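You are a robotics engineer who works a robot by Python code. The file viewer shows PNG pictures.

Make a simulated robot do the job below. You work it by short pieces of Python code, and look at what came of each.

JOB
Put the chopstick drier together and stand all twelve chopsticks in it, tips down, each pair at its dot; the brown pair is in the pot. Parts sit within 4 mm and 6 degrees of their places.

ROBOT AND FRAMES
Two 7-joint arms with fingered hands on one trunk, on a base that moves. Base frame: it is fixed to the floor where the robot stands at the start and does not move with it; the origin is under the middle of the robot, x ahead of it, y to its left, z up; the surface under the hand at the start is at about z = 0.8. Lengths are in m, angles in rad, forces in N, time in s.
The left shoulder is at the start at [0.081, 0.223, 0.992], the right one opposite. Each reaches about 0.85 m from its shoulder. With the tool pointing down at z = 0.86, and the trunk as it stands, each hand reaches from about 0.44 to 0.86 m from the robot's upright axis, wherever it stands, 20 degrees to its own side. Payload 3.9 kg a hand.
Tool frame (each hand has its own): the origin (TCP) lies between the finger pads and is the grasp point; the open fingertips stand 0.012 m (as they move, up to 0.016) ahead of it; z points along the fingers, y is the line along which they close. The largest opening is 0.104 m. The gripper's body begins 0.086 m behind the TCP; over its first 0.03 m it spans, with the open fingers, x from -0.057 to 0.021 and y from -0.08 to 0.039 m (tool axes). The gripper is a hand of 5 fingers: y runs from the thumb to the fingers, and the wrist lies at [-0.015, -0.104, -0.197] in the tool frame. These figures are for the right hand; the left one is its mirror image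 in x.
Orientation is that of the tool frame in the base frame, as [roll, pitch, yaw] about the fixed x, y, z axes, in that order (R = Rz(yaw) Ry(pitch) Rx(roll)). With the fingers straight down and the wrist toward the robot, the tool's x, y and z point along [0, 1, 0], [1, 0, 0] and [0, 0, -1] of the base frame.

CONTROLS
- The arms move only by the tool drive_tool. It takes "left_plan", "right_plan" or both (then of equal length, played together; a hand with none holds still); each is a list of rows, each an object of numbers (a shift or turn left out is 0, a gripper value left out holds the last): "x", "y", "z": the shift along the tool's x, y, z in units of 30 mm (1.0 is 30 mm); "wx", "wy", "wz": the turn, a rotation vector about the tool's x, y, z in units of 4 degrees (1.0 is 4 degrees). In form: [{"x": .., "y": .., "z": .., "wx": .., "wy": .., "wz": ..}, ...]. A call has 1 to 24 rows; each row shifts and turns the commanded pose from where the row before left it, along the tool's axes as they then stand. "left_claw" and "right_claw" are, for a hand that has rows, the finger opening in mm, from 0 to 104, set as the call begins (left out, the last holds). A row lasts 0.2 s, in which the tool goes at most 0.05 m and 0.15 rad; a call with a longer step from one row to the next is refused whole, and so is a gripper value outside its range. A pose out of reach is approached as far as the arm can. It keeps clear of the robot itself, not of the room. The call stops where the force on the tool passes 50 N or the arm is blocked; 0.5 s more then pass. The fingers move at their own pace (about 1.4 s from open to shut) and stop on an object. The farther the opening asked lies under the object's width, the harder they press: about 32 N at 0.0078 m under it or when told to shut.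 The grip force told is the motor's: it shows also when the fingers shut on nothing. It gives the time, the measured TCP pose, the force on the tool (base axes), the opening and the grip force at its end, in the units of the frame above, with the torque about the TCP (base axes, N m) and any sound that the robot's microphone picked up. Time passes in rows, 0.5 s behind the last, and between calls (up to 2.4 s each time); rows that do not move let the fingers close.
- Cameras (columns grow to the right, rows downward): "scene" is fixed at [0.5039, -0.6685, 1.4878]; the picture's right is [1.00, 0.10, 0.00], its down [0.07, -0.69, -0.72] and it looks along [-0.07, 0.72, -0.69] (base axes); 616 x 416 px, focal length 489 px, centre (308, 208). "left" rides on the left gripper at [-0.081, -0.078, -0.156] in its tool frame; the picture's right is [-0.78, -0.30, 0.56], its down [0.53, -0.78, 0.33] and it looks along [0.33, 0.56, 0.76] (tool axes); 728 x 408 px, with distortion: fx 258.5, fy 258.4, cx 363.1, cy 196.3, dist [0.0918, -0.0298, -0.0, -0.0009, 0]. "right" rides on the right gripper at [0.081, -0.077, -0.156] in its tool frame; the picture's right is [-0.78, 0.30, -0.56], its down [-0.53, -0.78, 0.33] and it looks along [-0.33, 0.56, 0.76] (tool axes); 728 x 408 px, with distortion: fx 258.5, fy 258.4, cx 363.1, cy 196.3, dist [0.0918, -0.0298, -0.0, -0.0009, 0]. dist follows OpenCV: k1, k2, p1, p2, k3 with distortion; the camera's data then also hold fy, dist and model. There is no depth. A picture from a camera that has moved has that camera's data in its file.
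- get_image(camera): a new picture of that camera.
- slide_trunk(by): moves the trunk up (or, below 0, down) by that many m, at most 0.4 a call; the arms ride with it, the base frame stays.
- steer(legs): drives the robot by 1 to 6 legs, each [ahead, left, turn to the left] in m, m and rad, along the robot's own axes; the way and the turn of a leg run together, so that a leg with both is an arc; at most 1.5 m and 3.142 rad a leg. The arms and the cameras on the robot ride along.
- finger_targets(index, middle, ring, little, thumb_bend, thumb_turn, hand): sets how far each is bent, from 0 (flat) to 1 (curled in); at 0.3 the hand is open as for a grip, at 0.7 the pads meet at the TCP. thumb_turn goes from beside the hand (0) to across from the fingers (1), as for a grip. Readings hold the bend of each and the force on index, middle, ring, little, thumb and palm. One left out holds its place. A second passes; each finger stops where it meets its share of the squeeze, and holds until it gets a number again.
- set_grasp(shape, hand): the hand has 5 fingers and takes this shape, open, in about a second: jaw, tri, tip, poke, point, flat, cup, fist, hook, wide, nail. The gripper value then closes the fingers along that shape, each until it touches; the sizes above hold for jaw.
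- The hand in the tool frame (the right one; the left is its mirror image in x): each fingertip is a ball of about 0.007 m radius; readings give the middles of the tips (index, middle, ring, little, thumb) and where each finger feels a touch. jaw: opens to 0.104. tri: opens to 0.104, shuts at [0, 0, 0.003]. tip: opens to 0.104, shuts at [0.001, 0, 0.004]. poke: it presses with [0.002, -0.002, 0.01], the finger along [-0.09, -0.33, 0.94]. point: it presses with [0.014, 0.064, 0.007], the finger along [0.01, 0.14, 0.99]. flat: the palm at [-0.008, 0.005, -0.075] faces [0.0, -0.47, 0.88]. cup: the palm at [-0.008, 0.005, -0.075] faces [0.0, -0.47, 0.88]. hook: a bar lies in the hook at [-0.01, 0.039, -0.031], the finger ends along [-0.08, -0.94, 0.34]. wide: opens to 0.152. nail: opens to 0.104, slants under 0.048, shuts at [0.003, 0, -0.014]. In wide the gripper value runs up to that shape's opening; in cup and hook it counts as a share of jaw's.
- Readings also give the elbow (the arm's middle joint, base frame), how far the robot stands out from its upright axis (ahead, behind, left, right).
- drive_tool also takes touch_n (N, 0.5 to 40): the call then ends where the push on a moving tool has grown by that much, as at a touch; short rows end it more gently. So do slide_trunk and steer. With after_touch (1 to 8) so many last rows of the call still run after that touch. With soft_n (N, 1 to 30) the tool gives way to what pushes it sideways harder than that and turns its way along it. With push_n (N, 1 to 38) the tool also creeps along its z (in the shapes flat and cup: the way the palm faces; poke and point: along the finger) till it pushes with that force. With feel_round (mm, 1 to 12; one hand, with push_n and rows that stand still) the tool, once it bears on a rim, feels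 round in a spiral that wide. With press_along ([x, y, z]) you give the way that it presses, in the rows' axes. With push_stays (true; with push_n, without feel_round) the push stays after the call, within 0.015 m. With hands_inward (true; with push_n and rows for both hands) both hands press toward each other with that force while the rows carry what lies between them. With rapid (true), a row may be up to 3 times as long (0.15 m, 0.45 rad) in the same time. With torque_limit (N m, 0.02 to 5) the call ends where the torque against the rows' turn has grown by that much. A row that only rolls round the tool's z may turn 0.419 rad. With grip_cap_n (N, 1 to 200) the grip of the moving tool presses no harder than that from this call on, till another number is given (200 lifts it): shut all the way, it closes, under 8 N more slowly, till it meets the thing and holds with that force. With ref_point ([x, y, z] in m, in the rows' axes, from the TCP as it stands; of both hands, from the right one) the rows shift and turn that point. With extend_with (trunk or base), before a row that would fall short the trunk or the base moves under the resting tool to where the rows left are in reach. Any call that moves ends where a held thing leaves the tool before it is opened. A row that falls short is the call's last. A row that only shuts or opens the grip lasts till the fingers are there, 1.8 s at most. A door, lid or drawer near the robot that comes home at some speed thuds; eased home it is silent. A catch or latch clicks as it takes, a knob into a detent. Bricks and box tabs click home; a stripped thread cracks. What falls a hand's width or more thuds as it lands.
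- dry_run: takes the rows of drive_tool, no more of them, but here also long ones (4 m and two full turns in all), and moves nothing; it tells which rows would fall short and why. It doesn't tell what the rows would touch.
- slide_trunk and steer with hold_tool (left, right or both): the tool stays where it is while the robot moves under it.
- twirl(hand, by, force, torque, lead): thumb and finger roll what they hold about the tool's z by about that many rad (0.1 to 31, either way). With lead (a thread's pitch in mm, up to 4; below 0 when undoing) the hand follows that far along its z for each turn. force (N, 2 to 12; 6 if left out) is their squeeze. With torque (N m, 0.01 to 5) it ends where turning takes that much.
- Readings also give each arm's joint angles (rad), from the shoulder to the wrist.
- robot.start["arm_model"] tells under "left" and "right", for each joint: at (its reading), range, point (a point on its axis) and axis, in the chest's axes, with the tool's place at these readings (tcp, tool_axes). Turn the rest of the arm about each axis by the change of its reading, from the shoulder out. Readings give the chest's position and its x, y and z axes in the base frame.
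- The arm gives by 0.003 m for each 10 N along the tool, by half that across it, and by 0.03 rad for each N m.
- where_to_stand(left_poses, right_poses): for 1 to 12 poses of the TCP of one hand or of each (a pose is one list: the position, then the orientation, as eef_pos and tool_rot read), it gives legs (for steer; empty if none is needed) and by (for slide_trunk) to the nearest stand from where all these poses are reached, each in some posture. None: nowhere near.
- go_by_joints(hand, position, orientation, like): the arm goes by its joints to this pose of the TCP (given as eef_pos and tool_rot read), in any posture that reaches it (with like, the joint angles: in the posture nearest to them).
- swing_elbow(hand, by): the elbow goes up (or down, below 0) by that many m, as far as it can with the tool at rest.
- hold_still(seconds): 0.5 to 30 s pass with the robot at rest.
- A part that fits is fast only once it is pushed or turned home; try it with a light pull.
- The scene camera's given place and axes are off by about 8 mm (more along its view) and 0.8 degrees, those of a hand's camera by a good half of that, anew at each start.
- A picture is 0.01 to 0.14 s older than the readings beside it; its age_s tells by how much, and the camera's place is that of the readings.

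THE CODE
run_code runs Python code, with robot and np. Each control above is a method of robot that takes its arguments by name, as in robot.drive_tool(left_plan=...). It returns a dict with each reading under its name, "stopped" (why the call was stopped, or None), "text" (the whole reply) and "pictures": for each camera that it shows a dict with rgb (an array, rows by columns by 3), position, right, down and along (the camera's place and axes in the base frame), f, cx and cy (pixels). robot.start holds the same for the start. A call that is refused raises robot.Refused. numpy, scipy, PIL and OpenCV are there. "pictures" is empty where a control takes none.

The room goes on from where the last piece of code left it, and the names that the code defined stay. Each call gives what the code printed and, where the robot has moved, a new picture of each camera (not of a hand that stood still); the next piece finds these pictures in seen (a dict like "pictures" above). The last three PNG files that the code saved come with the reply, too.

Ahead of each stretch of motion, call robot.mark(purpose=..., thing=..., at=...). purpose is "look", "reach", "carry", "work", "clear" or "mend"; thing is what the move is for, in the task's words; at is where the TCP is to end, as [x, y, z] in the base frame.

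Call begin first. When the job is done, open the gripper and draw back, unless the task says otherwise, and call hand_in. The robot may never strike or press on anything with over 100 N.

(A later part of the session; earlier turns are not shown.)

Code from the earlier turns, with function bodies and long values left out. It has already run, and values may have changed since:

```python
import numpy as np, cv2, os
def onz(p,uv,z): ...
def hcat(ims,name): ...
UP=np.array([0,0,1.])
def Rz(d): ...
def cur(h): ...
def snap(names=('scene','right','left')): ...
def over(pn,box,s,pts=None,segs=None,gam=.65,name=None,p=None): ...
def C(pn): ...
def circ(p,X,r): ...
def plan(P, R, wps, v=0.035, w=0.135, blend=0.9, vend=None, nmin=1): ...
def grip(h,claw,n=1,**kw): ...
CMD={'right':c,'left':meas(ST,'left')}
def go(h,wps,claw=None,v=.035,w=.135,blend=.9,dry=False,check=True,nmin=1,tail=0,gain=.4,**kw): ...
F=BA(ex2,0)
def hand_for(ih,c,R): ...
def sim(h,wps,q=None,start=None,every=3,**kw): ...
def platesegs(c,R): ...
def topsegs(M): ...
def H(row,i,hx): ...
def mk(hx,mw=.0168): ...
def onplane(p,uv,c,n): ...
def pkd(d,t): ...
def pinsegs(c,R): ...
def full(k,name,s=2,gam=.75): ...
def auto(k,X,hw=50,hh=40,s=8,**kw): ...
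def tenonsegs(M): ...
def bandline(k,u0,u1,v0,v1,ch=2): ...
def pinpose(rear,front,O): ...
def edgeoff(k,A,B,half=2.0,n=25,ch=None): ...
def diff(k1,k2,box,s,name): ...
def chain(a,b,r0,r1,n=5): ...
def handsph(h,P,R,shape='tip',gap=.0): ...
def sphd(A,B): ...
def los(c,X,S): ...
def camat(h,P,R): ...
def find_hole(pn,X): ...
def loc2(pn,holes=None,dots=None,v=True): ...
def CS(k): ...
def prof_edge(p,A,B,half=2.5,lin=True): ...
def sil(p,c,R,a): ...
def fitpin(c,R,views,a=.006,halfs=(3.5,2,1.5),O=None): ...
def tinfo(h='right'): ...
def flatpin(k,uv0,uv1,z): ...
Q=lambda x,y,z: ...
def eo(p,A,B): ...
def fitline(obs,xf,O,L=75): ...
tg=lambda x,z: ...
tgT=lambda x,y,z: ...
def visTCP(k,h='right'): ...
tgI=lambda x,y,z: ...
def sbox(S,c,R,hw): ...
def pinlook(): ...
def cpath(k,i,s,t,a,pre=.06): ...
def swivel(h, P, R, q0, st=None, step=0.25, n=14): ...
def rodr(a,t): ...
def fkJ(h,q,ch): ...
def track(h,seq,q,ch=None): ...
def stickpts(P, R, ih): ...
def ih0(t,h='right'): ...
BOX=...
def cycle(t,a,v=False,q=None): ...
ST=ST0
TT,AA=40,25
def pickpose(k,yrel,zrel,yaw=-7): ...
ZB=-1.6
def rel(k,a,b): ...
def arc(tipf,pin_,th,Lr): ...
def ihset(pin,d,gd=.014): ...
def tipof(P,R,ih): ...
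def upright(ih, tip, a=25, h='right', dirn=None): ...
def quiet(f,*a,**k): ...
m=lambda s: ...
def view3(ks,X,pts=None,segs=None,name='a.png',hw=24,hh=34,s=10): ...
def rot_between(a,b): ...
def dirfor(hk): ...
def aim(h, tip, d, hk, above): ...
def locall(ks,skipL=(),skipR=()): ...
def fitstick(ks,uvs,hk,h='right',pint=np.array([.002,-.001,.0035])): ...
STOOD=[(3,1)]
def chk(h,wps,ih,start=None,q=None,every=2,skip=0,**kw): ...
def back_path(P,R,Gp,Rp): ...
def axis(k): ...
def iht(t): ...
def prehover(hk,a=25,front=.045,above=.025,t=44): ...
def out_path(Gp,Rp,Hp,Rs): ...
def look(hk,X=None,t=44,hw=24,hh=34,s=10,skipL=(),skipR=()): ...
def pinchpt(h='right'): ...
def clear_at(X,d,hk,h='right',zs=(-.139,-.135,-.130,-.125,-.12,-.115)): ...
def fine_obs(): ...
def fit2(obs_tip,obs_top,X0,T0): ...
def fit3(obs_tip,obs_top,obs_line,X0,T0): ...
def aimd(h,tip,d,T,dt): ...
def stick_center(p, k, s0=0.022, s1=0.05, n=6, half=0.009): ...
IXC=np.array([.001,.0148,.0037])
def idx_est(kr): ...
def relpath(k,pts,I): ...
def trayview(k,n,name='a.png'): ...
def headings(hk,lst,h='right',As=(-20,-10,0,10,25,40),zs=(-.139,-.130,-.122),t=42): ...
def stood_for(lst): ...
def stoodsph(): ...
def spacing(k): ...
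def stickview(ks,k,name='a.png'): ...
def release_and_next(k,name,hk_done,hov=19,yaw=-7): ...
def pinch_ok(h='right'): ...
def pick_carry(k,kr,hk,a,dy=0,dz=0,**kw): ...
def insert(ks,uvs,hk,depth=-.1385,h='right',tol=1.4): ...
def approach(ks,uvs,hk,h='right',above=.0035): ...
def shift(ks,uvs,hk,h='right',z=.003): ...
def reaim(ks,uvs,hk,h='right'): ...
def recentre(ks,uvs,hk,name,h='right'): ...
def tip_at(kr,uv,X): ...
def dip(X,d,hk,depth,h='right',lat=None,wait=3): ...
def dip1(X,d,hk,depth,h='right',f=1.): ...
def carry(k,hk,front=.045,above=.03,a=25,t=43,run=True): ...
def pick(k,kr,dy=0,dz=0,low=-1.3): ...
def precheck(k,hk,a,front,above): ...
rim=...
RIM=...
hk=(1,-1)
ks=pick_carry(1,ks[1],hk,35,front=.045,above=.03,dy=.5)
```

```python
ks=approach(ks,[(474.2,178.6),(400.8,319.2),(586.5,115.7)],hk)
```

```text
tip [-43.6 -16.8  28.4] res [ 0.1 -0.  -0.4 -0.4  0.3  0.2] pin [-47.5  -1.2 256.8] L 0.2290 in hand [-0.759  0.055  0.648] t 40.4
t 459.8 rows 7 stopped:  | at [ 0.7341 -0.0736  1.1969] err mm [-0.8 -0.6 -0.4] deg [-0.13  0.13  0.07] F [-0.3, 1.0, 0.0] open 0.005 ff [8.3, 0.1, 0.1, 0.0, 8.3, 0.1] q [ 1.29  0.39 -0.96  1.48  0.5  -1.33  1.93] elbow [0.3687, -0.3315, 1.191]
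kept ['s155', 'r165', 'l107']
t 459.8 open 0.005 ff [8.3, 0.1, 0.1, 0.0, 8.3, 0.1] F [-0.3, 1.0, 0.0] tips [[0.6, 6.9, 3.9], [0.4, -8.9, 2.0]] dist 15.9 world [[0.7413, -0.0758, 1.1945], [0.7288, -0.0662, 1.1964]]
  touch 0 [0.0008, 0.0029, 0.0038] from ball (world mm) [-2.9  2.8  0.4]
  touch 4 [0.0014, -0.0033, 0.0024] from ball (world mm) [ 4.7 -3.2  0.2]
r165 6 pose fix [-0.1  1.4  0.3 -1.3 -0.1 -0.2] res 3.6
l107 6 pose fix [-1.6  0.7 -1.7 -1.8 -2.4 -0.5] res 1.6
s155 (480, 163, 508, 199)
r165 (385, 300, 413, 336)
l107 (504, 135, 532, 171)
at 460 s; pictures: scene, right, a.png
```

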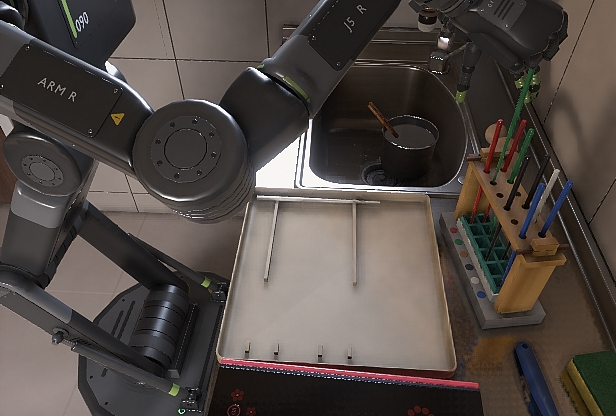

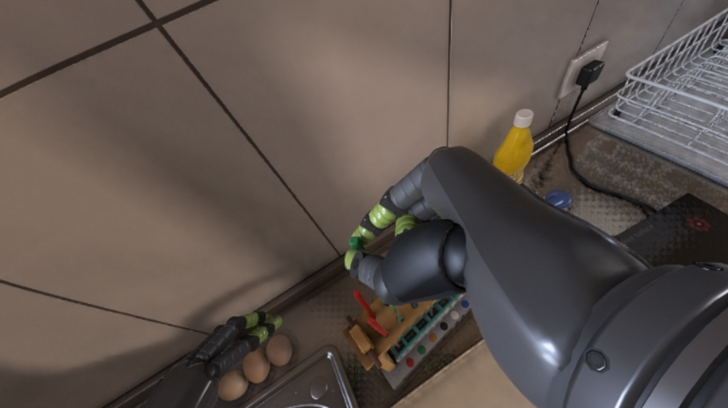

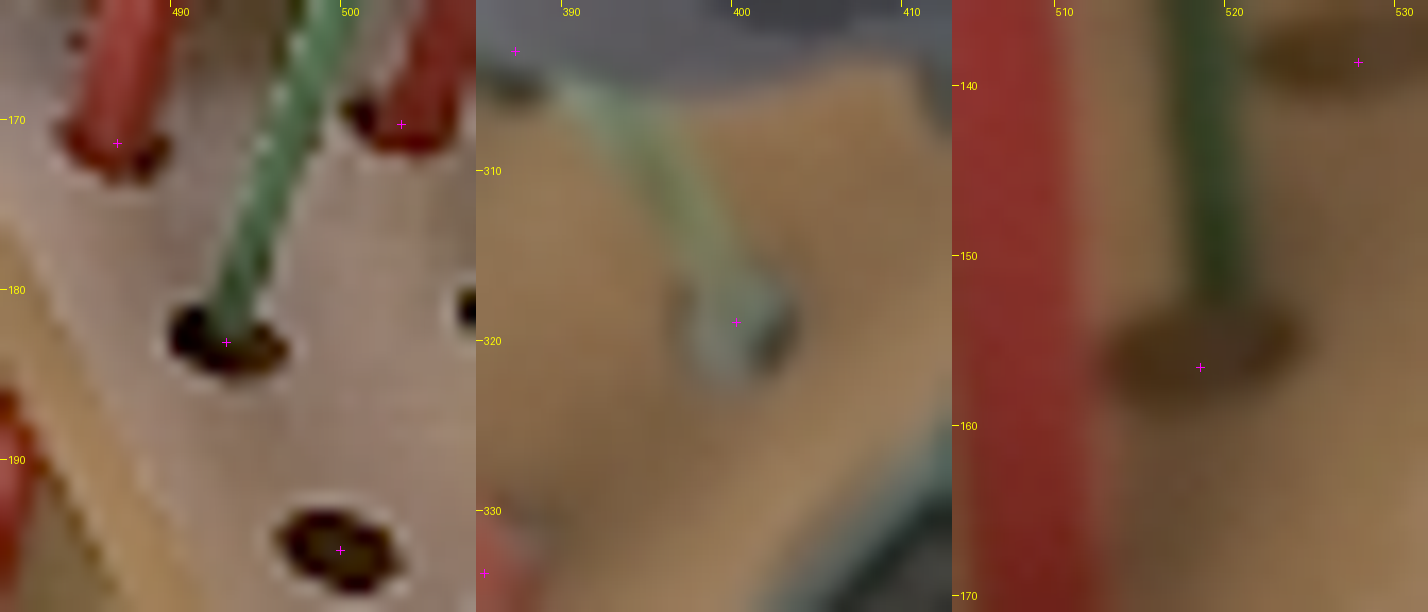

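```python
X,d,L=fitstick(ks,[(493.3,182.3),(400.6,319.2),(519.7,153.6)],hk,pint=pinchpt()); clear_at(X,d,hk)
ks=dip1(X,d,hk,-.122,f=.7)
```

```text
tip [-1.  -0.4  3. ] res [ 0.  -0.4  0.2 -0.4  0.1  0.2] pin [ -2.2   0.1 233.9] L 0.2309 in hand [-0.76   0.057  0.648] t 40.4
{-0.139: -0.2, -0.135: 2.5, -0.13: 3.1, -0.125: 5.1, -0.12: 8.1, -0.115: 11.8}
t 461.0 rows 4 stopped:  | at [ 0.7352 -0.073   1.1864] err mm [-0.  -0.2  0.2] deg [ 0.02  0.09 -0.04] F [0.4, 0.0, 0.3] open 0.005 ff [8.3, 0.0, 0.0, 0.1, 8.4, 0.1] q [ 1.28  0.39 -0.98  1.48  0.5  -1.31  1.95] elbow [0.3683, -0.3327, 1.1881]
t 463.0 rows 9 stopped:  | at [ 0.7354 -0.0754  1.0738] err mm [-0.2 -2.2  1.7] deg [0.26 0.   0.05] F [0.7, -0.4, -1.0] open 0.005 ff [8.3, 0.0, 0.0, 0.1, 8.3, 0.0] q [ 1.07  0.41 -1.03  1.46  0.33 -1.12  2.04] elbow [0.3453, -0.3367, 1.1305]
kept ['s156', 'r166', 'l108']
t 463.0 open 0.005 ff [8.3, 0.0, 0.0, 0.1, 8.3, 0.0] F [0.7, -0.4, -1.0] tips [[0.6, 6.9, 3.9], [0.4, -8.9, 2.0]] dist 15.9 world [[0.7427, -0.0776, 1.0714], [0.7301, -0.068, 1.0733]]
  touch 0 [0.001, 0.0035, 0.0044] from ball (world mm) [-2.   2.8  0.2]
  touch 4 [0.0009, -0.0041, 0.0022] from ball (world mm) [ 3.8 -3.   0. ]
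at 463 s; pictures: scene, right, a.png
```

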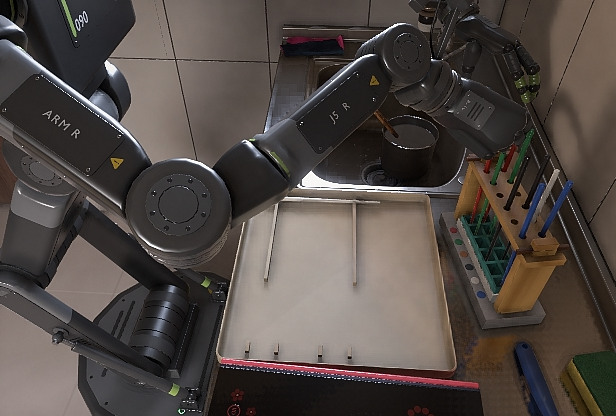

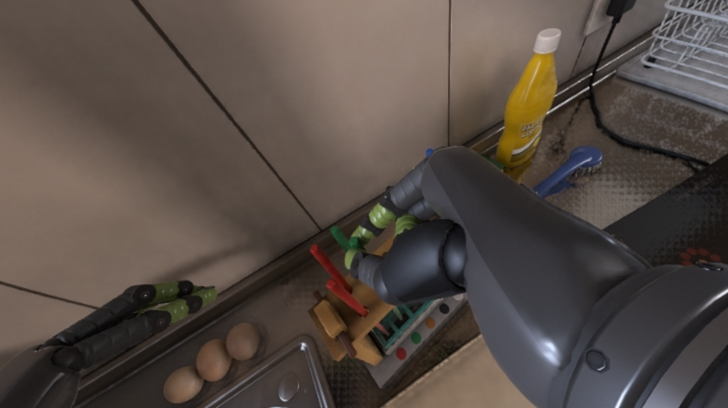

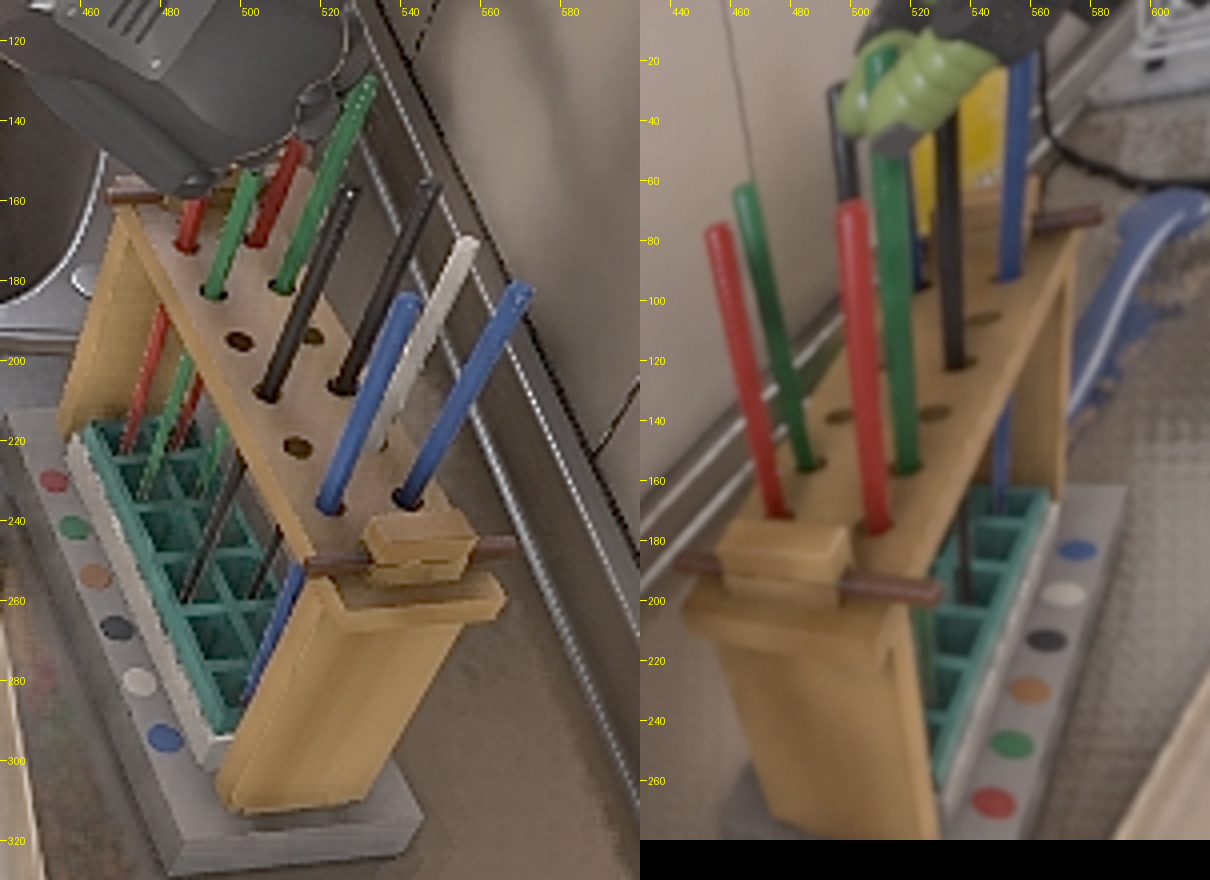

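```python
ks=snap(); print(ks)
full(ks[0],name='a.png') if False else None
```

```text
kept ['s157', 'r167', 'l109']
['s157', 'r167', 'l109']
at 463 s; pictures: none, as the robot has not moved
```

```python
full(ks[0],'a.png')
```

```text
at 463 s; pictures: a.png
```

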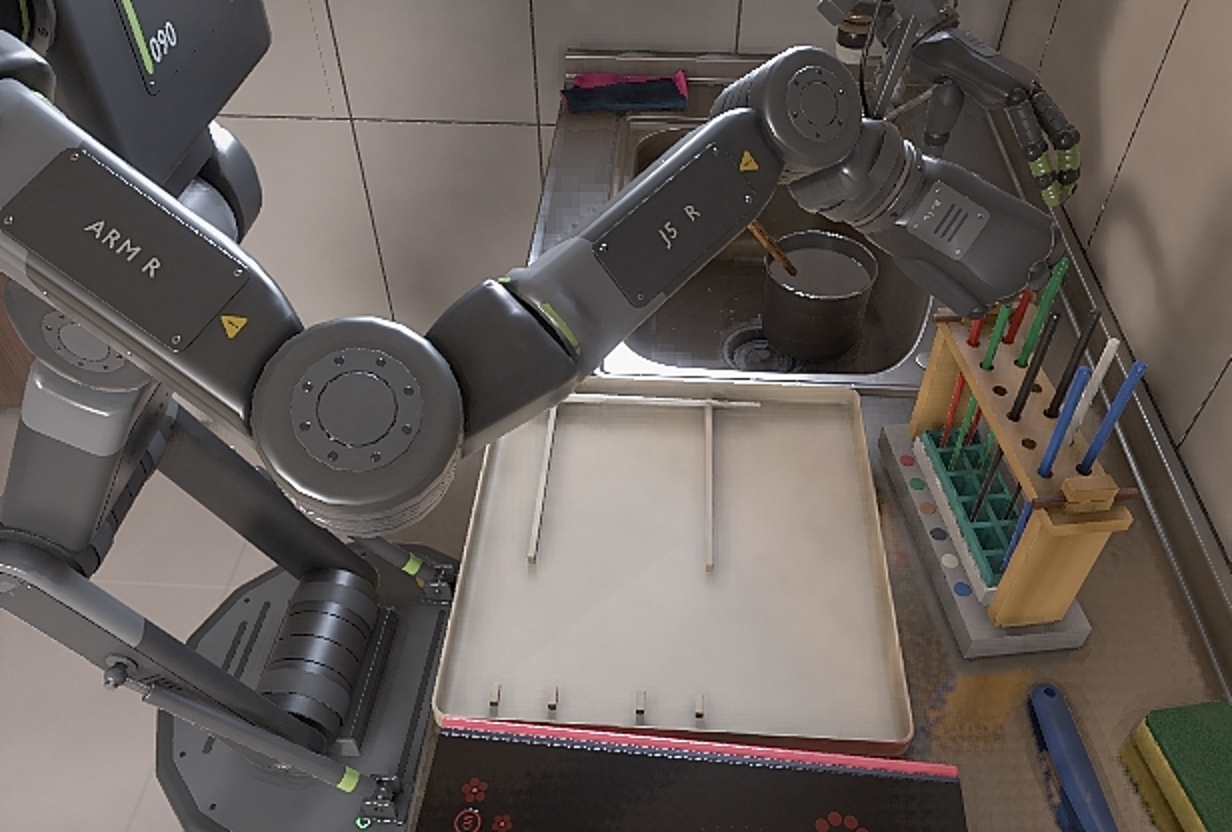

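```python
print({k:v for k,v in BOX.items()}); print(RIM.shape, RIM[:3], F['end0'],F['tip0'])
trayview(ks[0],0,'b.png')
```

```text
{'tray': (array([ 0.503 , -0.14  ,  0.8165]), array([[ 0.9994, -0.0349,  0.    ],
       [ 0.0349,  0.9994,  0.    ],
       [ 0.    ,  0.    ,  1.    ]]), array([0.175 , 0.188 , 0.0125])), 'hob': (array([ 0.55, -0.51,  0.83]), array([[1., 0., 0.],
       [0., 1., 0.],
       [0., 0., 1.]]), array([0.2  , 0.167, 0.02 ])), 'drier': (array([ 0.7592, -0.1086,  0.8973]), array([[ 0.9804, -0.1972,  0.    ],
       [ 0.1972,  0.9804,  0.    ],
       [ 0.    ,  0.    ,  1.    ]]), array([0.028, 0.116, 0.068])), 'tenL': (array([ 0.7392, -0.0115,  0.9753]), array([[ 0.9804, -0.1972,  0.    ],
       [ 0.1972,  0.9804,  0.    ],
       [ 0.    ,  0.    ,  1.    ]]), array([0.0375, 0.007 , 0.01  ])), 'tenR': (array([ 0.7791, -0.2057,  0.9753]), array([[ 0.9804, -0.1972,  0.    ],
       [ 0.1972,  0.9804,  0.    ],
       [ 0.    ,  0.    ,  1.    ]]), array([0.0375, 0.007 , 0.01  ]))}
(168, 4) [[ 0.3277 -0.0663  0.8275  0.0015]
 [ 0.3277 -0.0663  0.823   0.0015]
 [ 0.3276 -0.063   0.8275  0.0015]] [0.3387 0.0141 0.8177] [0.5779 0.0218 0.8184]
at 463 s; pictures: b.png
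```

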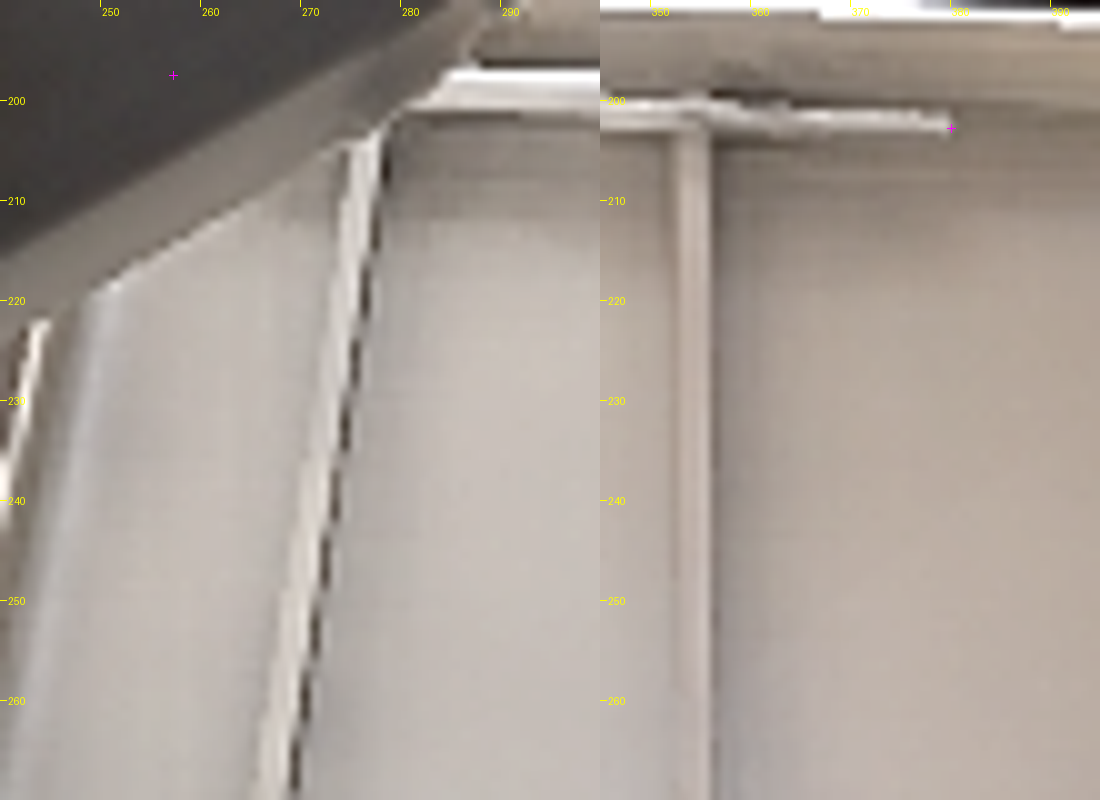

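```python
def pp0(al,yrel,zrel,yaw):
    E,Tp=F['end0'],F['tip0']; d=(Tp-E)*[1,1,0]; d/=np.linalg.norm(d); Rp=pkd(Rz(yaw)@d,TT); A=axis(0)[0]
    return A+d*al/1000+np.cross(UP,d)*yrel/1000+UP*zrel/1000-Rp@IXC,Rp
print(RIM[RIM[:,1]>0.02][::8])
for yaw in (-7,5,15,22,30):
    print('yaw',yaw,[(al,y,z,round(float(sphd(handsph('right',*pp0(al,y,z,yaw),gap=.015),RIM))*1e3,1)) for al,y,z in [(87,7.5,7.8),(87,7.5,6.5),(87,9,6.5),(87,0,6.5),(15,0,7),(15,-4,-1.3),(15,-7,-1.3),(15,-10,-1.3)]])
print(np.array(ST['right_fingertips']))
```

```text
[[0.3259 0.0203 0.8275 0.0015]
 [0.3264 0.0234 0.8275 0.0015]
 [0.3269 0.0264 0.8275 0.0015]
 [0.328  0.0276 0.8275 0.0015]
 [0.3296 0.0292 0.8275 0.0015]
 [0.3311 0.0308 0.8275 0.0015]
 [0.333  0.0317 0.8275 0.0015]
 [0.3371 0.0323 0.8275 0.0015]
 [0.3413 0.0329 0.8275 0.0015]
 [0.3455 0.0335 0.8275 0.0015]
 [0.3583 0.0339 0.8275 0.0015]
 [0.3753 0.0345 0.8275 0.0015]
 [0.3923 0.0351 0.8275 0.0015]]
yaw -7 [(87, 7.5, 7.8, 5.9), (87, 7.5, 6.5, 5.2), (87, 9, 6.5, 5.3), (87, 0, 6.5, 5.2), (15, 0, 7, 0.6), (15, -4, -1.3, -2.9), (15, -7, -1.3, -1.6), (15, -10, -1.3, -1.6)]
yaw 5 [(87, 7.5, 7.8, 4.4), (87, 7.5, 6.5, 3.6), (87, 9, 6.5, 3.4), (87, 0, 6.5, 4.9), (15, 0, 7, 2.2), (15, -4, -1.3, -1.3), (15, -7, -1.3, -0.8), (15, -10, -1.3, -0.3)]
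yaw 15 [(87, 7.5, 7.8, 4.0), (87, 7.5, 6.5, 3.2), (87, 9, 6.5, 2.7), (87, 0, 6.5, 6.3), (15, 0, 7, 4.0), (15, -4, -1.3, -2.2), (15, -7, -1.3, -1.8), (15, -10, -1.3, -1.7)]
yaw 22 [(87, 7.5, 7.8, 4.3), (87, 7.5, 6.5, 3.6), (87, 9, 6.5, 2.9), (87, 0, 6.5, 7.9), (15, 0, 7, 4.2), (15, -4, -1.3, -2.6), (15, -7, -1.3, -2.5), (15, -10, -1.3, -2.4)]
yaw 30 [(87, 7.5, 7.8, 5.2), (87, 7.5, 6.5, 4.5), (87, 9, 6.5, 3.6), (87, 0, 6.5, 10.0), (15, 0, 7, 4.2), (15, -4, -1.3, -3.0), (15, -7, -1.3, -3.0), (15, -10, -1.3, -2.9)]
[[ 0.0006  0.0069  0.0039]
 [-0.0081 -0.0016 -0.058 ]
 [-0.0263 -0.0048 -0.0657]
 [-0.0375 -0.0063 -0.0701]
 [ 0.0004 -0.0089  0.002 ]]
at 463 s; pictures: none, as the robot has not moved
```

```python
print([(k,F['end%d'%k].round(4),F['tip%d'%k].round(4)) for k in range(5)])
print(RIM[-6:])
xs=np.arange(.40,.56,.002); RIM2=np.r_[RIM,[[x,.0351+(x-.3923)*.0349,z,.0015] for x in xs for z in (.8275,.823)]]
def lim(S,Bs):
    D=np.linalg.norm(S[:,None,:3]-Bs[None,:,:3],axis=2)-S[:,None,3]-Bs[None,:,3]; i,j=np.unravel_index(D.argmin(),D.shape); return round(float(D.min())*1e3,1),int(i),Bs[j,:2].round(3).tolist()
for yaw in (-7,5,15,22,30):
    print('yaw',yaw)
    for al,y,z in [(87,7.5,7.8),(87,9,6.5),(87,0,6.5),(19,-4,-1.3),(19,-7,-1.3),(19,-10,-1.3),(19,-13,-1.3)]:
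        print('   ',(al,y,z),lim(handsph('right',*pp0(al,y,z,yaw),gap=.015),RIM2))
for k in (1,2,3):
    print(k,lim(handsph('right',*pickpose(k,2,ZB),gap=.015),RIM2))
print(np.round(handsph('right',np.zeros(3),np.eye(3),gap=.015),4)[9:40])
```

```text
[(0, array([0.3387, 0.0141, 0.8177]), array([0.5779, 0.0218, 0.8184])), (1, array([ 0.3396, -0.0063,  0.8174]), array([0.5782, 0.0016, 0.8184])), (2, array([ 0.3403, -0.0267,  0.8174]), array([ 0.579 , -0.0185,  0.8181])), (3, array([ 0.3413, -0.0462,  0.8183]), array([ 0.5803, -0.0451,  0.8183])), (4, array([ 0.3419, -0.0667,  0.8172]), array([ 0.5805, -0.0586,  0.8184]))]
[[0.3923 0.0351 0.8275 0.0015]
 [0.3923 0.0351 0.823  0.0015]
 [0.3965 0.0352 0.8275 0.0015]
 [0.3965 0.0352 0.823  0.0015]
 [0.4008 0.0354 0.8275 0.0015]
 [0.4008 0.0354 0.823  0.0015]]
yaw -7
    (87, 7.5, 7.8) (-3.4, 20, [0.42, 0.036])
    (87, 9, 6.5) (-5.3, 20, [0.42, 0.036])
    (87, 0, 6.5) (0.6, 21, [0.414, 0.036])
    (19, -4, -1.3) (-2.6, 22, [0.34, 0.033])
    (19, -7, -1.3) (-0.2, 22, [0.339, 0.033])
    (19, -10, -1.3) (0.4, 12, [0.327, -0.039])
    (19, -13, -1.3) (0.4, 12, [0.327, -0.043])
yaw 5
    (87, 7.5, 7.8) (-2.3, 20, [0.418, 0.036])
    (87, 9, 6.5) (-4.1, 20, [0.418, 0.036])
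    (87, 0, 6.5) (2.6, 21, [0.412, 0.036])
    (19, -4, -1.3) (0.2, 22, [0.336, 0.032])
    (19, -7, -1.3) (1.6, 23, [0.327, 0.025])
    (19, -10, -1.3) (1.8, 23, [0.326, 0.022])
    (19, -13, -1.3) (2.1, 23, [0.326, 0.02])
yaw 15
    (87, 7.5, 7.8) (-1.2, 20, [0.418, 0.036])
    (87, 9, 6.5) (-2.9, 20, [0.418, 0.036])
    (87, 0, 6.5) (4.6, 21, [0.41, 0.036])
    (19, -4, -1.3) (1.0, 23, [0.326, 0.023])
    (19, -7, -1.3) (1.1, 23, [0.326, 0.02])
    (19, -10, -1.3) (1.2, 23, [0.325, 0.017])
    (19, -13, -1.3) (1.2, 23, [0.325, 0.014])
yaw 22
    (87, 7.5, 7.8) (-0.3, 20, [0.418, 0.036])
    (87, 9, 6.5) (-2.0, 20, [0.418, 0.036])
    (87, 0, 6.5) (6.2, 21, [0.41, 0.036])
    (19, -4, -1.3) (0.6, 22, [0.326, 0.018])
    (19, -7, -1.3) (0.8, 22, [0.325, 0.014])
    (19, -10, -1.3) (0.8, 22, [0.325, 0.011])
    (19, -13, -1.3) (0.8, 22, [0.325, 0.008])
yaw 30
    (87, 7.5, 7.8) (0.8, 20, [0.418, 0.036])
    (87, 9, 6.5) (-0.9, 20, [0.418, 0.036])
    (87, 0, 6.5) (8.0, 20, [0.418, 0.036])
    (19, -4, -1.3) (0.1, 22, [0.325, 0.014])
    (19, -7, -1.3) (0.2, 22, [0.325, 0.011])
    (19, -10, -1.3) (0.2, 22, [0.325, 0.008])
    (19, -13, -1.3) (0.2, 22, [0.326, 0.005])
1 (-0.8, 12, [0.327, -0.049])
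2 (-0.8, 12, [0.328, -0.066])
3 (5.0, 23, [0.326, -0.022])
[[ 0.     -0.0155  0.003   0.008 ]
 [ 0.0005 -0.0209 -0.0065  0.009 ]
 [ 0.001  -0.0264 -0.016   0.01  ]
 [ 0.0015 -0.0318 -0.0255  0.011 ]
 [ 0.002  -0.0372 -0.035   0.012 ]
 [ 0.002  -0.0372 -0.035   0.014 ]
 [ 0.0023 -0.0404 -0.0512  0.016 ]
 [ 0.0025 -0.0436 -0.0675  0.018 ]
 [ 0.0028 -0.0468 -0.0838  0.02  ]
 [ 0.003  -0.05   -0.1     0.022 ]
 [ 0.001   0.0155  0.004   0.008 ]
 [ 0.002   0.0202 -0.0045  0.0082]
 [ 0.003   0.025  -0.013   0.0085]
 [ 0.004   0.0297 -0.0215  0.0087]
 [ 0.005   0.0345 -0.03    0.009 ]
 [ 0.005   0.0345 -0.03    0.009 ]
 [ 0.0058  0.0321 -0.0425  0.0102]
 [ 0.0065  0.0298 -0.055   0.0115]
 [ 0.0072  0.0274 -0.0675  0.0128]
 [ 0.008   0.025  -0.08    0.014 ]
 [-0.011   0.028  -0.08    0.012 ]
 [-0.011   0.029  -0.0575  0.011 ]
 [-0.011   0.03   -0.035   0.01  ]
 [-0.011   0.03   -0.035   0.01  ]
 [-0.011   0.015  -0.0375  0.0095]
 [-0.011   0.     -0.04    0.009 ]
 [-0.028   0.028  -0.08    0.012 ]
 [-0.028   0.029  -0.0575  0.011 ]
 [-0.028   0.03   -0.035   0.01  ]
 [-0.028   0.03   -0.035   0.01  ]
 [-0.028   0.015  -0.0375  0.0095]]
at 463 s; pictures: none, as the robot has not moved
```

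```python
RIM=RIM2
P,R=CMD['right']
Gp,Rp=pp0(90,6.5,19,25)
wps=back_path(P,R,Gp,Rp); STOOD.append((1,-1))
q=chk('right',wps,None,v=.047,w=.146,blend=.8,every=4,skip=1)
STOOD.pop()
go('right',wps,v=.047,w=.146,blend=.8,dry=True)
print(min(lim(handsph('right',Pi,Ri,gap=.015),RIM) for Pi,Ri in plan(P,R,wps,.047,.146,.8)))
```

```text
0 [ 0.733 -0.077  1.079] tip None [ 1.08  0.42 -1.02  1.48  0.34 -1.13  2.03] el [ 0.35 -0.34  1.13] e 0.000
4 [ 0.638 -0.058  1.116] tip None [ 1.07  0.62 -1.11  1.92  0.29 -1.13  1.86] el [ 0.32 -0.4   1.14] e 0.000
8 [ 0.588 -0.042  1.079] tip None [ 1.04  0.77 -1.27  2.02  0.14 -0.78  1.57] el [ 0.29 -0.44  1.15] e 0.000
12 [ 0.541 -0.027  1.039] tip None [ 1.12  0.85 -1.49  2.04  0.05 -0.46  1.23] el [ 0.28 -0.45  1.17] e 0.000
16 [ 0.482 -0.011  0.98 ] tip None [ 1.25  0.83 -1.78  2.05 -0.06 -0.27  0.9 ] el [ 0.29 -0.45  1.19] e 0.000
20 [0.424 0.005 0.911] tip None [ 1.4   0.67 -2.12  2.04 -0.17 -0.25  0.63] el [ 0.33 -0.41  1.21] e 0.000
23 [0.434 0.01  0.839] tip None [ 1.33  0.53 -2.2   1.83 -0.27 -0.16  0.53] el [ 0.35 -0.37  1.19] e 0.000
rows 24 maxstep 0.13 err 0.000 {'hand-tray': -0.001, 'hand-hob': 0.188, 'hand-drier': 0.091, 'hand-tenL': 0.094, 'hand-tenR': 0.098, 'hand-other': 0.143, 'hand-stood': 0.022}
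DRY 24 rows: every row is in reach
(5.1, 19, [0.428, 0.036])
at 463 s; pictures: scene
```

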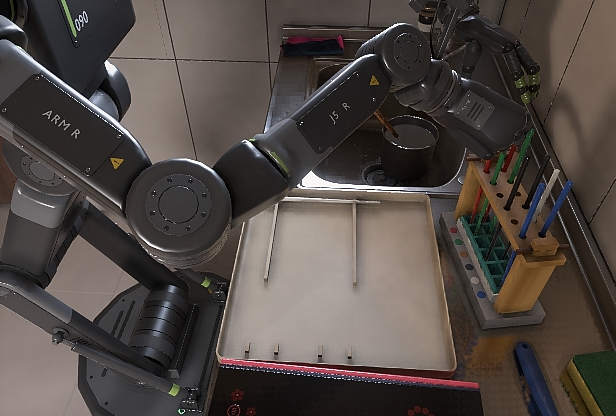

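```python
P,R=CMD['right']
robot.mark(purpose='clear',thing='green chopstick',at=P.tolist())
grip('right',15,n=1); STOOD.append((1,-1))
robot.mark(purpose='reach',thing='white chopstick',at=pp0(90,7.5,7.8,25)[0].tolist())
go('right',wps,v=.047,w=.146,blend=.8)
ks=snap(); tinfo()
def sv0(ks,al,name='a.png'):
    Pm,Rm=cur('right'); Pv,Rv=visTCP(ks[1]); T=np.array(ST['right_fingertips']); TW=Pv+T@Rv.T; A,B=axis(0); d=(B-A)/np.linalg.norm(B-A); E=A+d*al/1000
    sg=[axis(0)]+[(np.array([.345,.0335,.829]),np.array([.55,.0406,.829]))]
    a,_=auto(ks[0],E,30,36,10,pts=dict(i=TW[0],t=TW[4]),segs=sg+circ(C(ks[0]),TW[0],.007)+circ(C(ks[0]),TW[4],.007))
    b,_=auto(ks[1],E,50,45,8,pts=dict(i=TW[0],t=TW[4]),segs=sg+circ(C(ks[1]),TW[0],.007)+circ(C(ks[1]),TW[4],.007)); hcat([a,b],name)
    M=np.array([d,np.cross(UP,d),UP])
    print('index (along,left,up): vis',(M@(TW[0]-A)*1000).round(1),'read',(M@(Pm+Rm@T[0]-A)*1000).round(1),'cmd',(M@(CMD['right'][0]+Rm@T[0]-A)*1000).round(1))
sv0(ks,90)
locall([ks[2]],STOOD); b=over(ks[2],(440,0,620,200),4); c=over(ks[0],(440,120,600,330),4,p=CS(ks[0])); hcat([c,b],'b.png')
```

```text
t 464.6 stopped: None open 0.0144 grip 0.0 ff [0.0, 0.0, 0.0, 0.0, 0.0, 0.0] F [0.8, -0.2, 0.5] 
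  tips [[0.0009, 0.0138, 0.0036], [-0.0078, -0.0036, -0.0491], [0.0003, -0.0153, 0.0019]] {}
t 470.0 rows 24 stopped:  | at [0.4332 0.0108 0.8403] err mm [-0.5  1.3  1. ] deg [0.2  0.05 0.01] F [0.2, -0.7, 0.0] open 0.0145 ff [0.0, 0.1, 0.0, 0.0, 0.1, 0.0] q [ 1.32  0.53 -2.19  1.83 -0.24 -0.16  0.5 ] elbow [0.3495, -0.3736, 1.1854]
kept ['s158', 'r168', 'l110']
t 470.0 open 0.0145 ff [0.0, 0.1, 0.0, 0.0, 0.1, 0.0] F [0.2, -0.7, 0.0] tips [[0.9, 13.8, 3.6], [-0.2, -15.0, 2.8]] dist 28.8 world [[0.4284, 0.0239, 0.837], [0.4417, -0.0017, 0.8382]]
s158 (273, 163, 333, 235) 10
r168 (286, 184, 386, 274) 8
index (along,left,up): vis [90.   3.8 20.4] read [90.   6.9 20.2] cmd [90.3  6.1 19.6]
l110 6 pose fix [-1.2  0.1 -1.8 -1.8 -2.7 -0.5] res 1.3
at 470 s; pictures: scene, right, a.png, b.png
```

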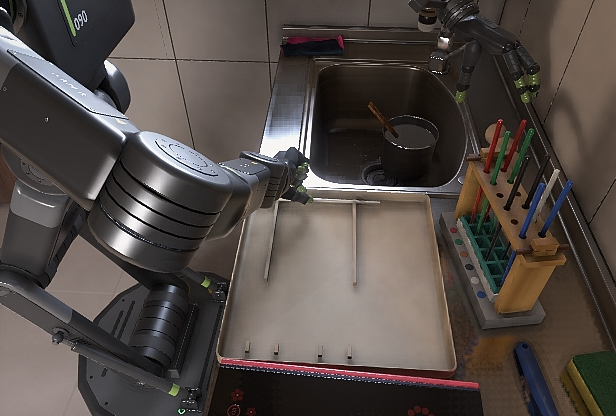

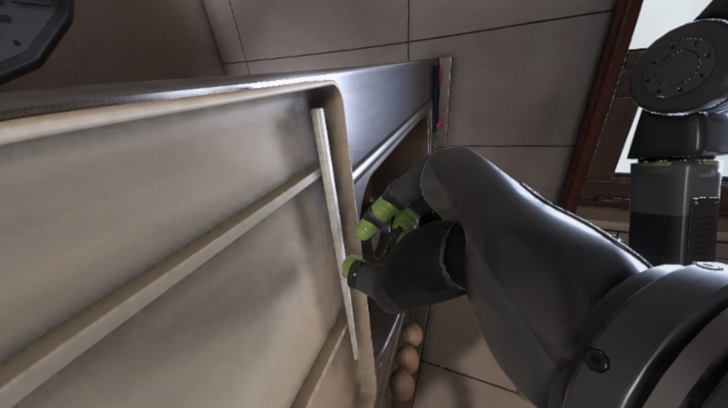

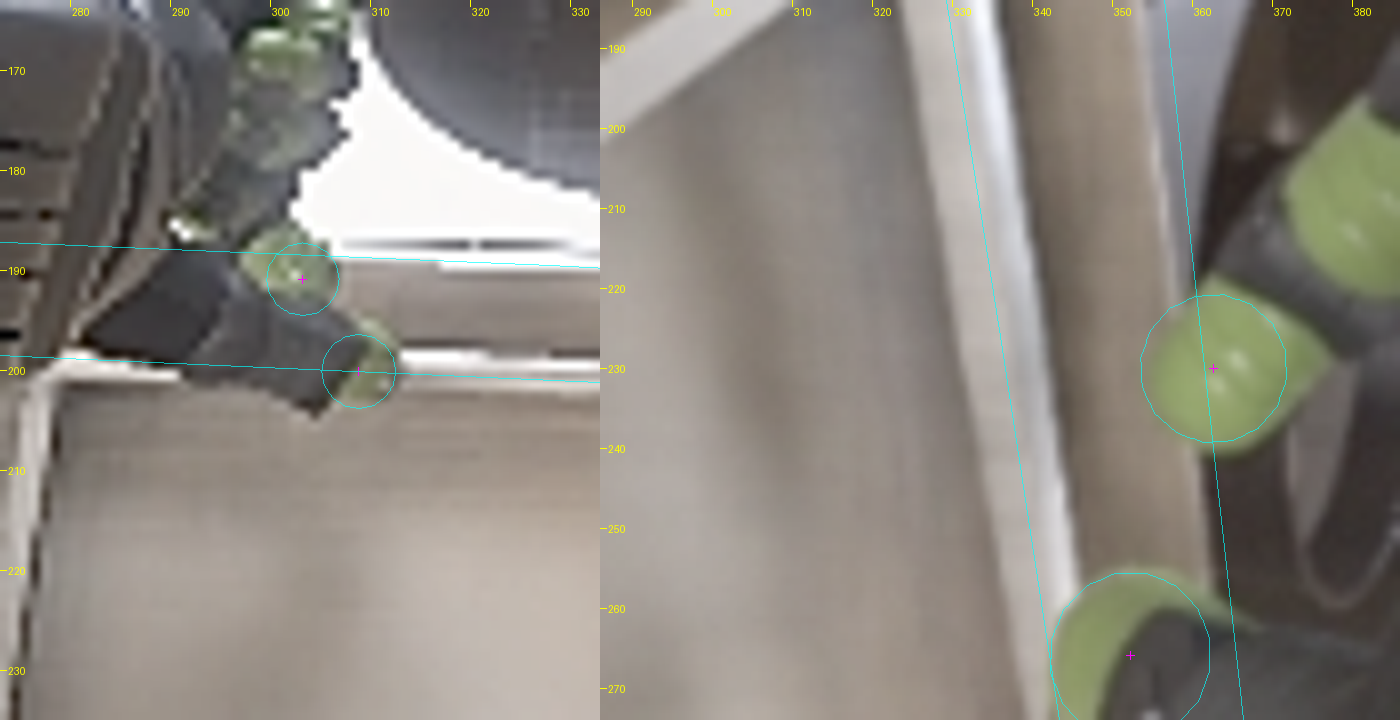

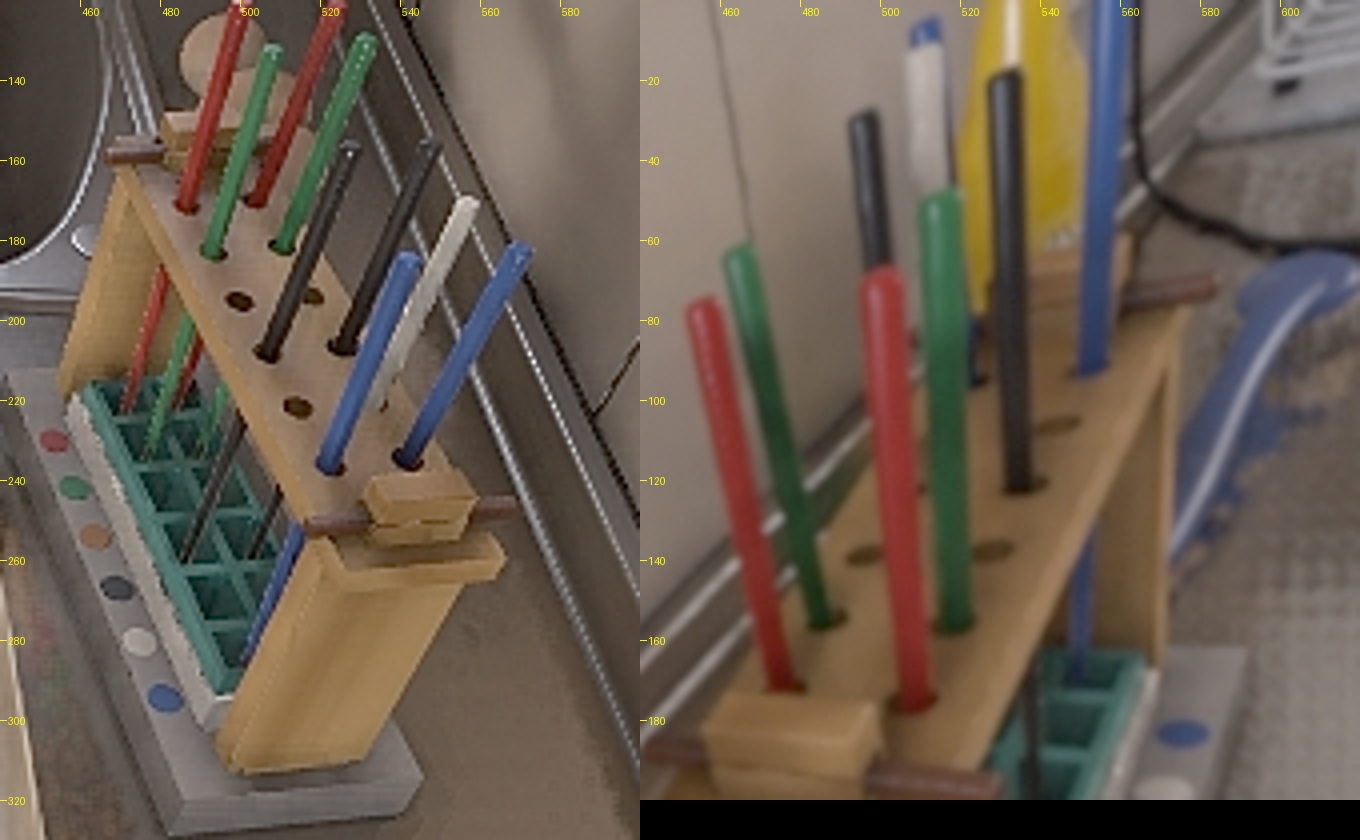

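```python
robot.mark(purpose='reach',thing='white chopstick',at=pp0(90,-9,3.5,25)[0].tolist())
I=idx_est(ks[1])+np.array([0,.0007,0])
wps=relpath(0,[(92,7.7,7.8,.006),(92,2.5,5.8,.004),(92,-9,3.5,.005)],I)
go('right',wps,blend=.35,touch_n=4)
ks=snap(['scene','right']); tinfo(); sv0(ks,90); trayview(ks[0],0,'b.png')
```

```text
index now [89.7  7.2 19.9]
t 472.1 rows 7 stopped:  | at [ 0.4374 -0.0053  0.8238] err mm [1.1 0.8 0.5] deg [ 0.23  0.21 -0.19] F [-0.2, 1.2, 0.2] open 0.0145 ff [0.1, 0.1, 0.0, 0.0, 0.1, 0.0] q [ 1.26  0.57 -2.16  1.79 -0.28 -0.11  0.48] elbow [0.3386, -0.3841, 1.173]
kept ['s159', 'r169']
t 472.1 open 0.0145 ff [0.1, 0.1, 0.0, 0.0, 0.1, 0.0] F [-0.2, 1.2, 0.2] tips [[0.9, 13.8, 3.6], [-0.2, -15.0, 2.8]] dist 28.8 world [[0.4326, 0.0078, 0.8206], [0.4459, -0.0178, 0.8217]]
s159 (273, 163, 333, 235) 10
r169 (312, 175, 412, 265) 8
index (along,left,up): vis [ 91.7 -10.4   3.8] read [93.7 -9.3  3.8] cmd [93.1 -9.8  3.4]
at 472 s; pictures: scene, right, a.png, b.png
```

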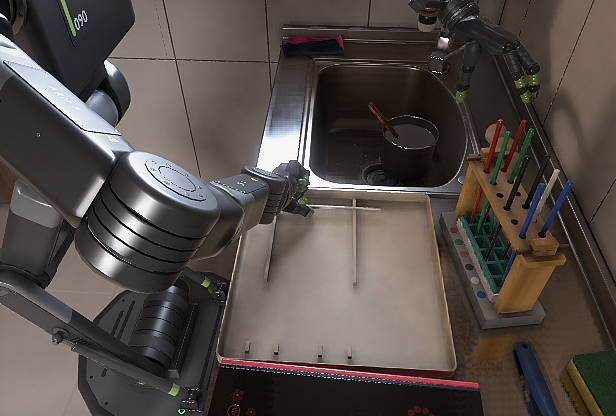

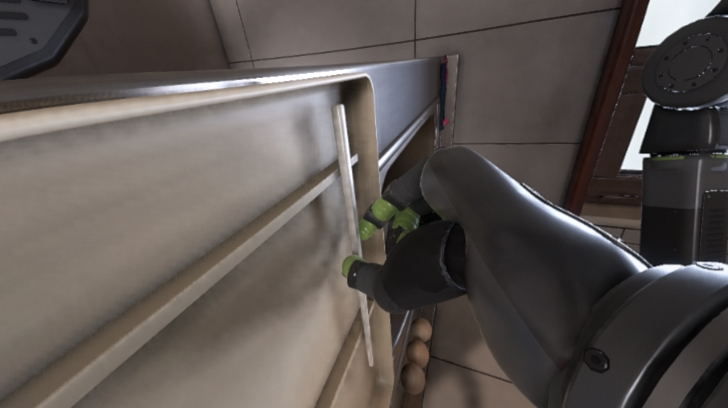

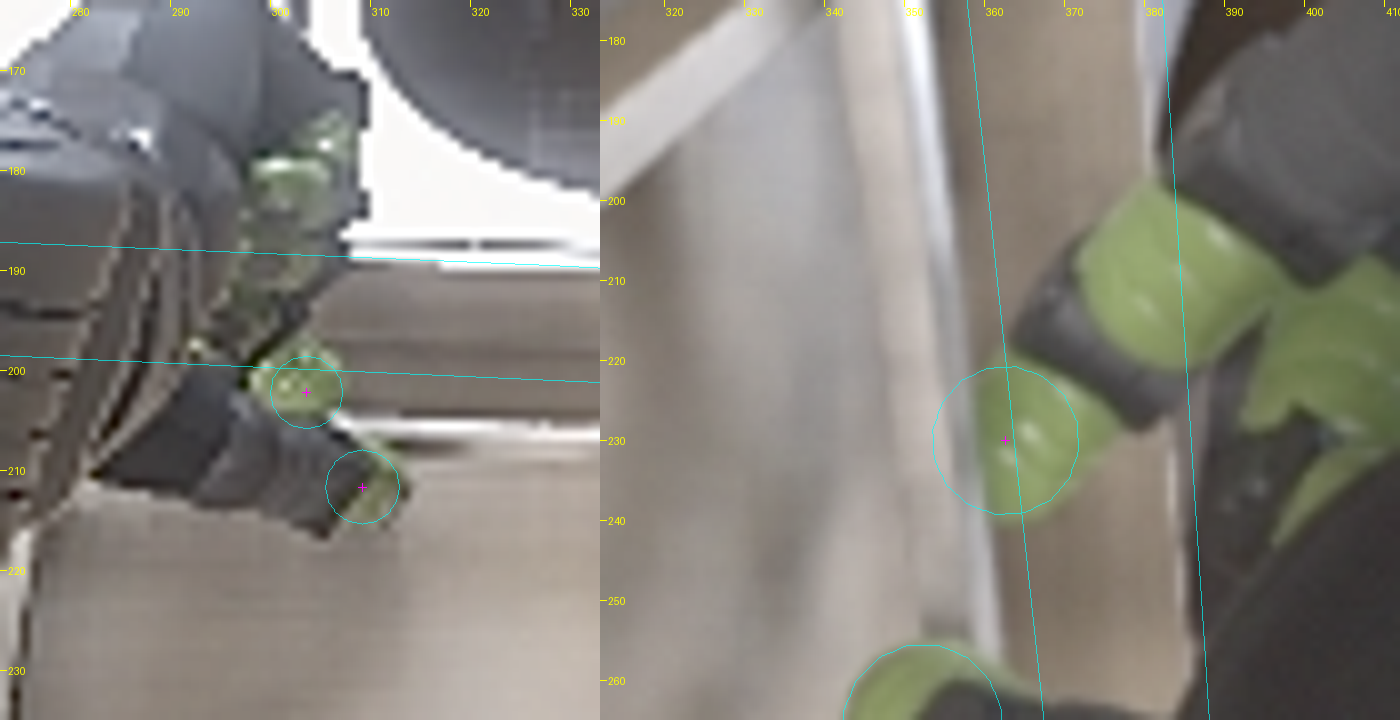

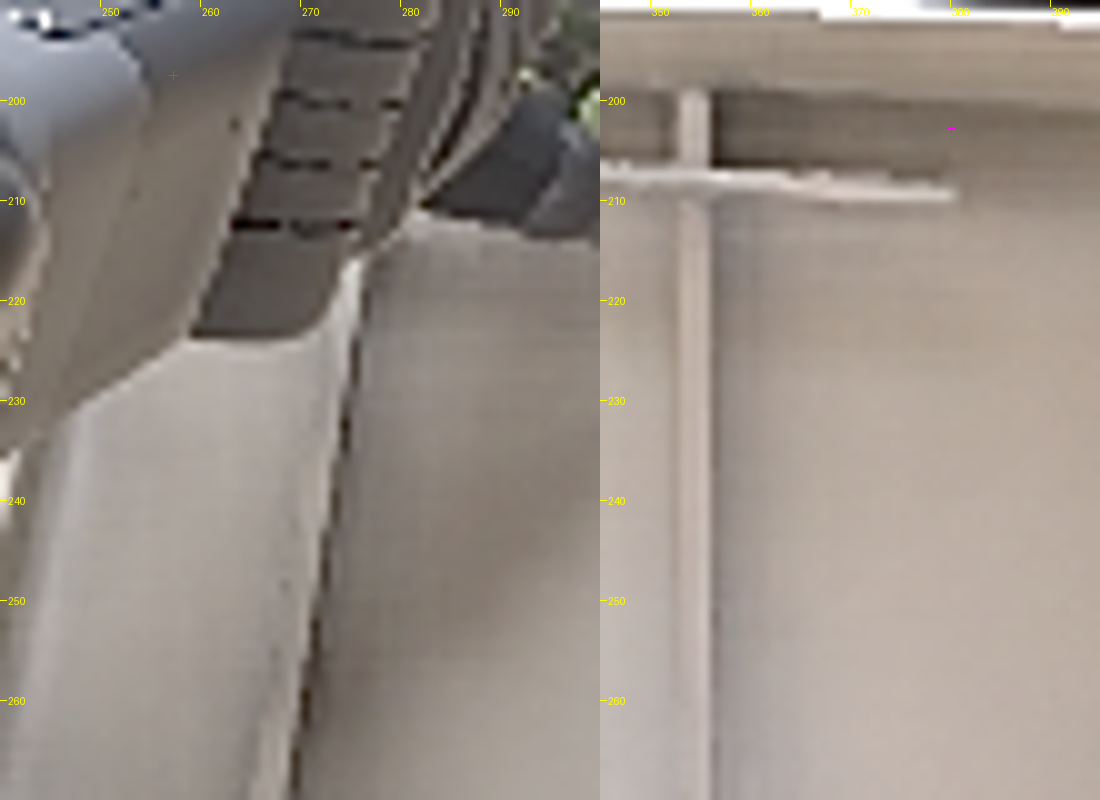

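```python
sk=ks[0]
tp=onz(C(sk),(380.5,209.6),.8183); md=onz(C(sk),(325,206.6),.8178); m2=onz(C(sk),(350,208.1),.818)
print(tp,md,m2)
d=(tp-md); d/=np.linalg.norm(d); print('end by extrap',tp-d*.2393)
print('right cam end',onz(C(ks[1]),(339,105),.8177),'tip',onz(C(ks[1]),(371,366),.8183))
print('before: right cam end',onz(C('r168'),(317,109),.8177),'tip',onz(C('r168'),(356,359),.8183))
a=over(ks[1],(310,85,380,135),8); b=over('r168',(290,85,360,135),8); hcat([a,b],'a.png')
over(sk,(300,195,390,220),14,name='b.png')
```

```text
[0.5783 0.0033 0.8183] [0.4723 0.0017 0.8178] [0.5203 0.002  0.818 ]
end by extrap [ 0.339  -0.0004  0.8172]
right cam end [ 0.3397 -0.0037  0.8177] tip [0.5792 0.0023 0.8183]
before: right cam end [0.3396 0.0127 0.8177] tip [0.5784 0.0187 0.8183]
at 472 s; pictures: a.png, b.png
```

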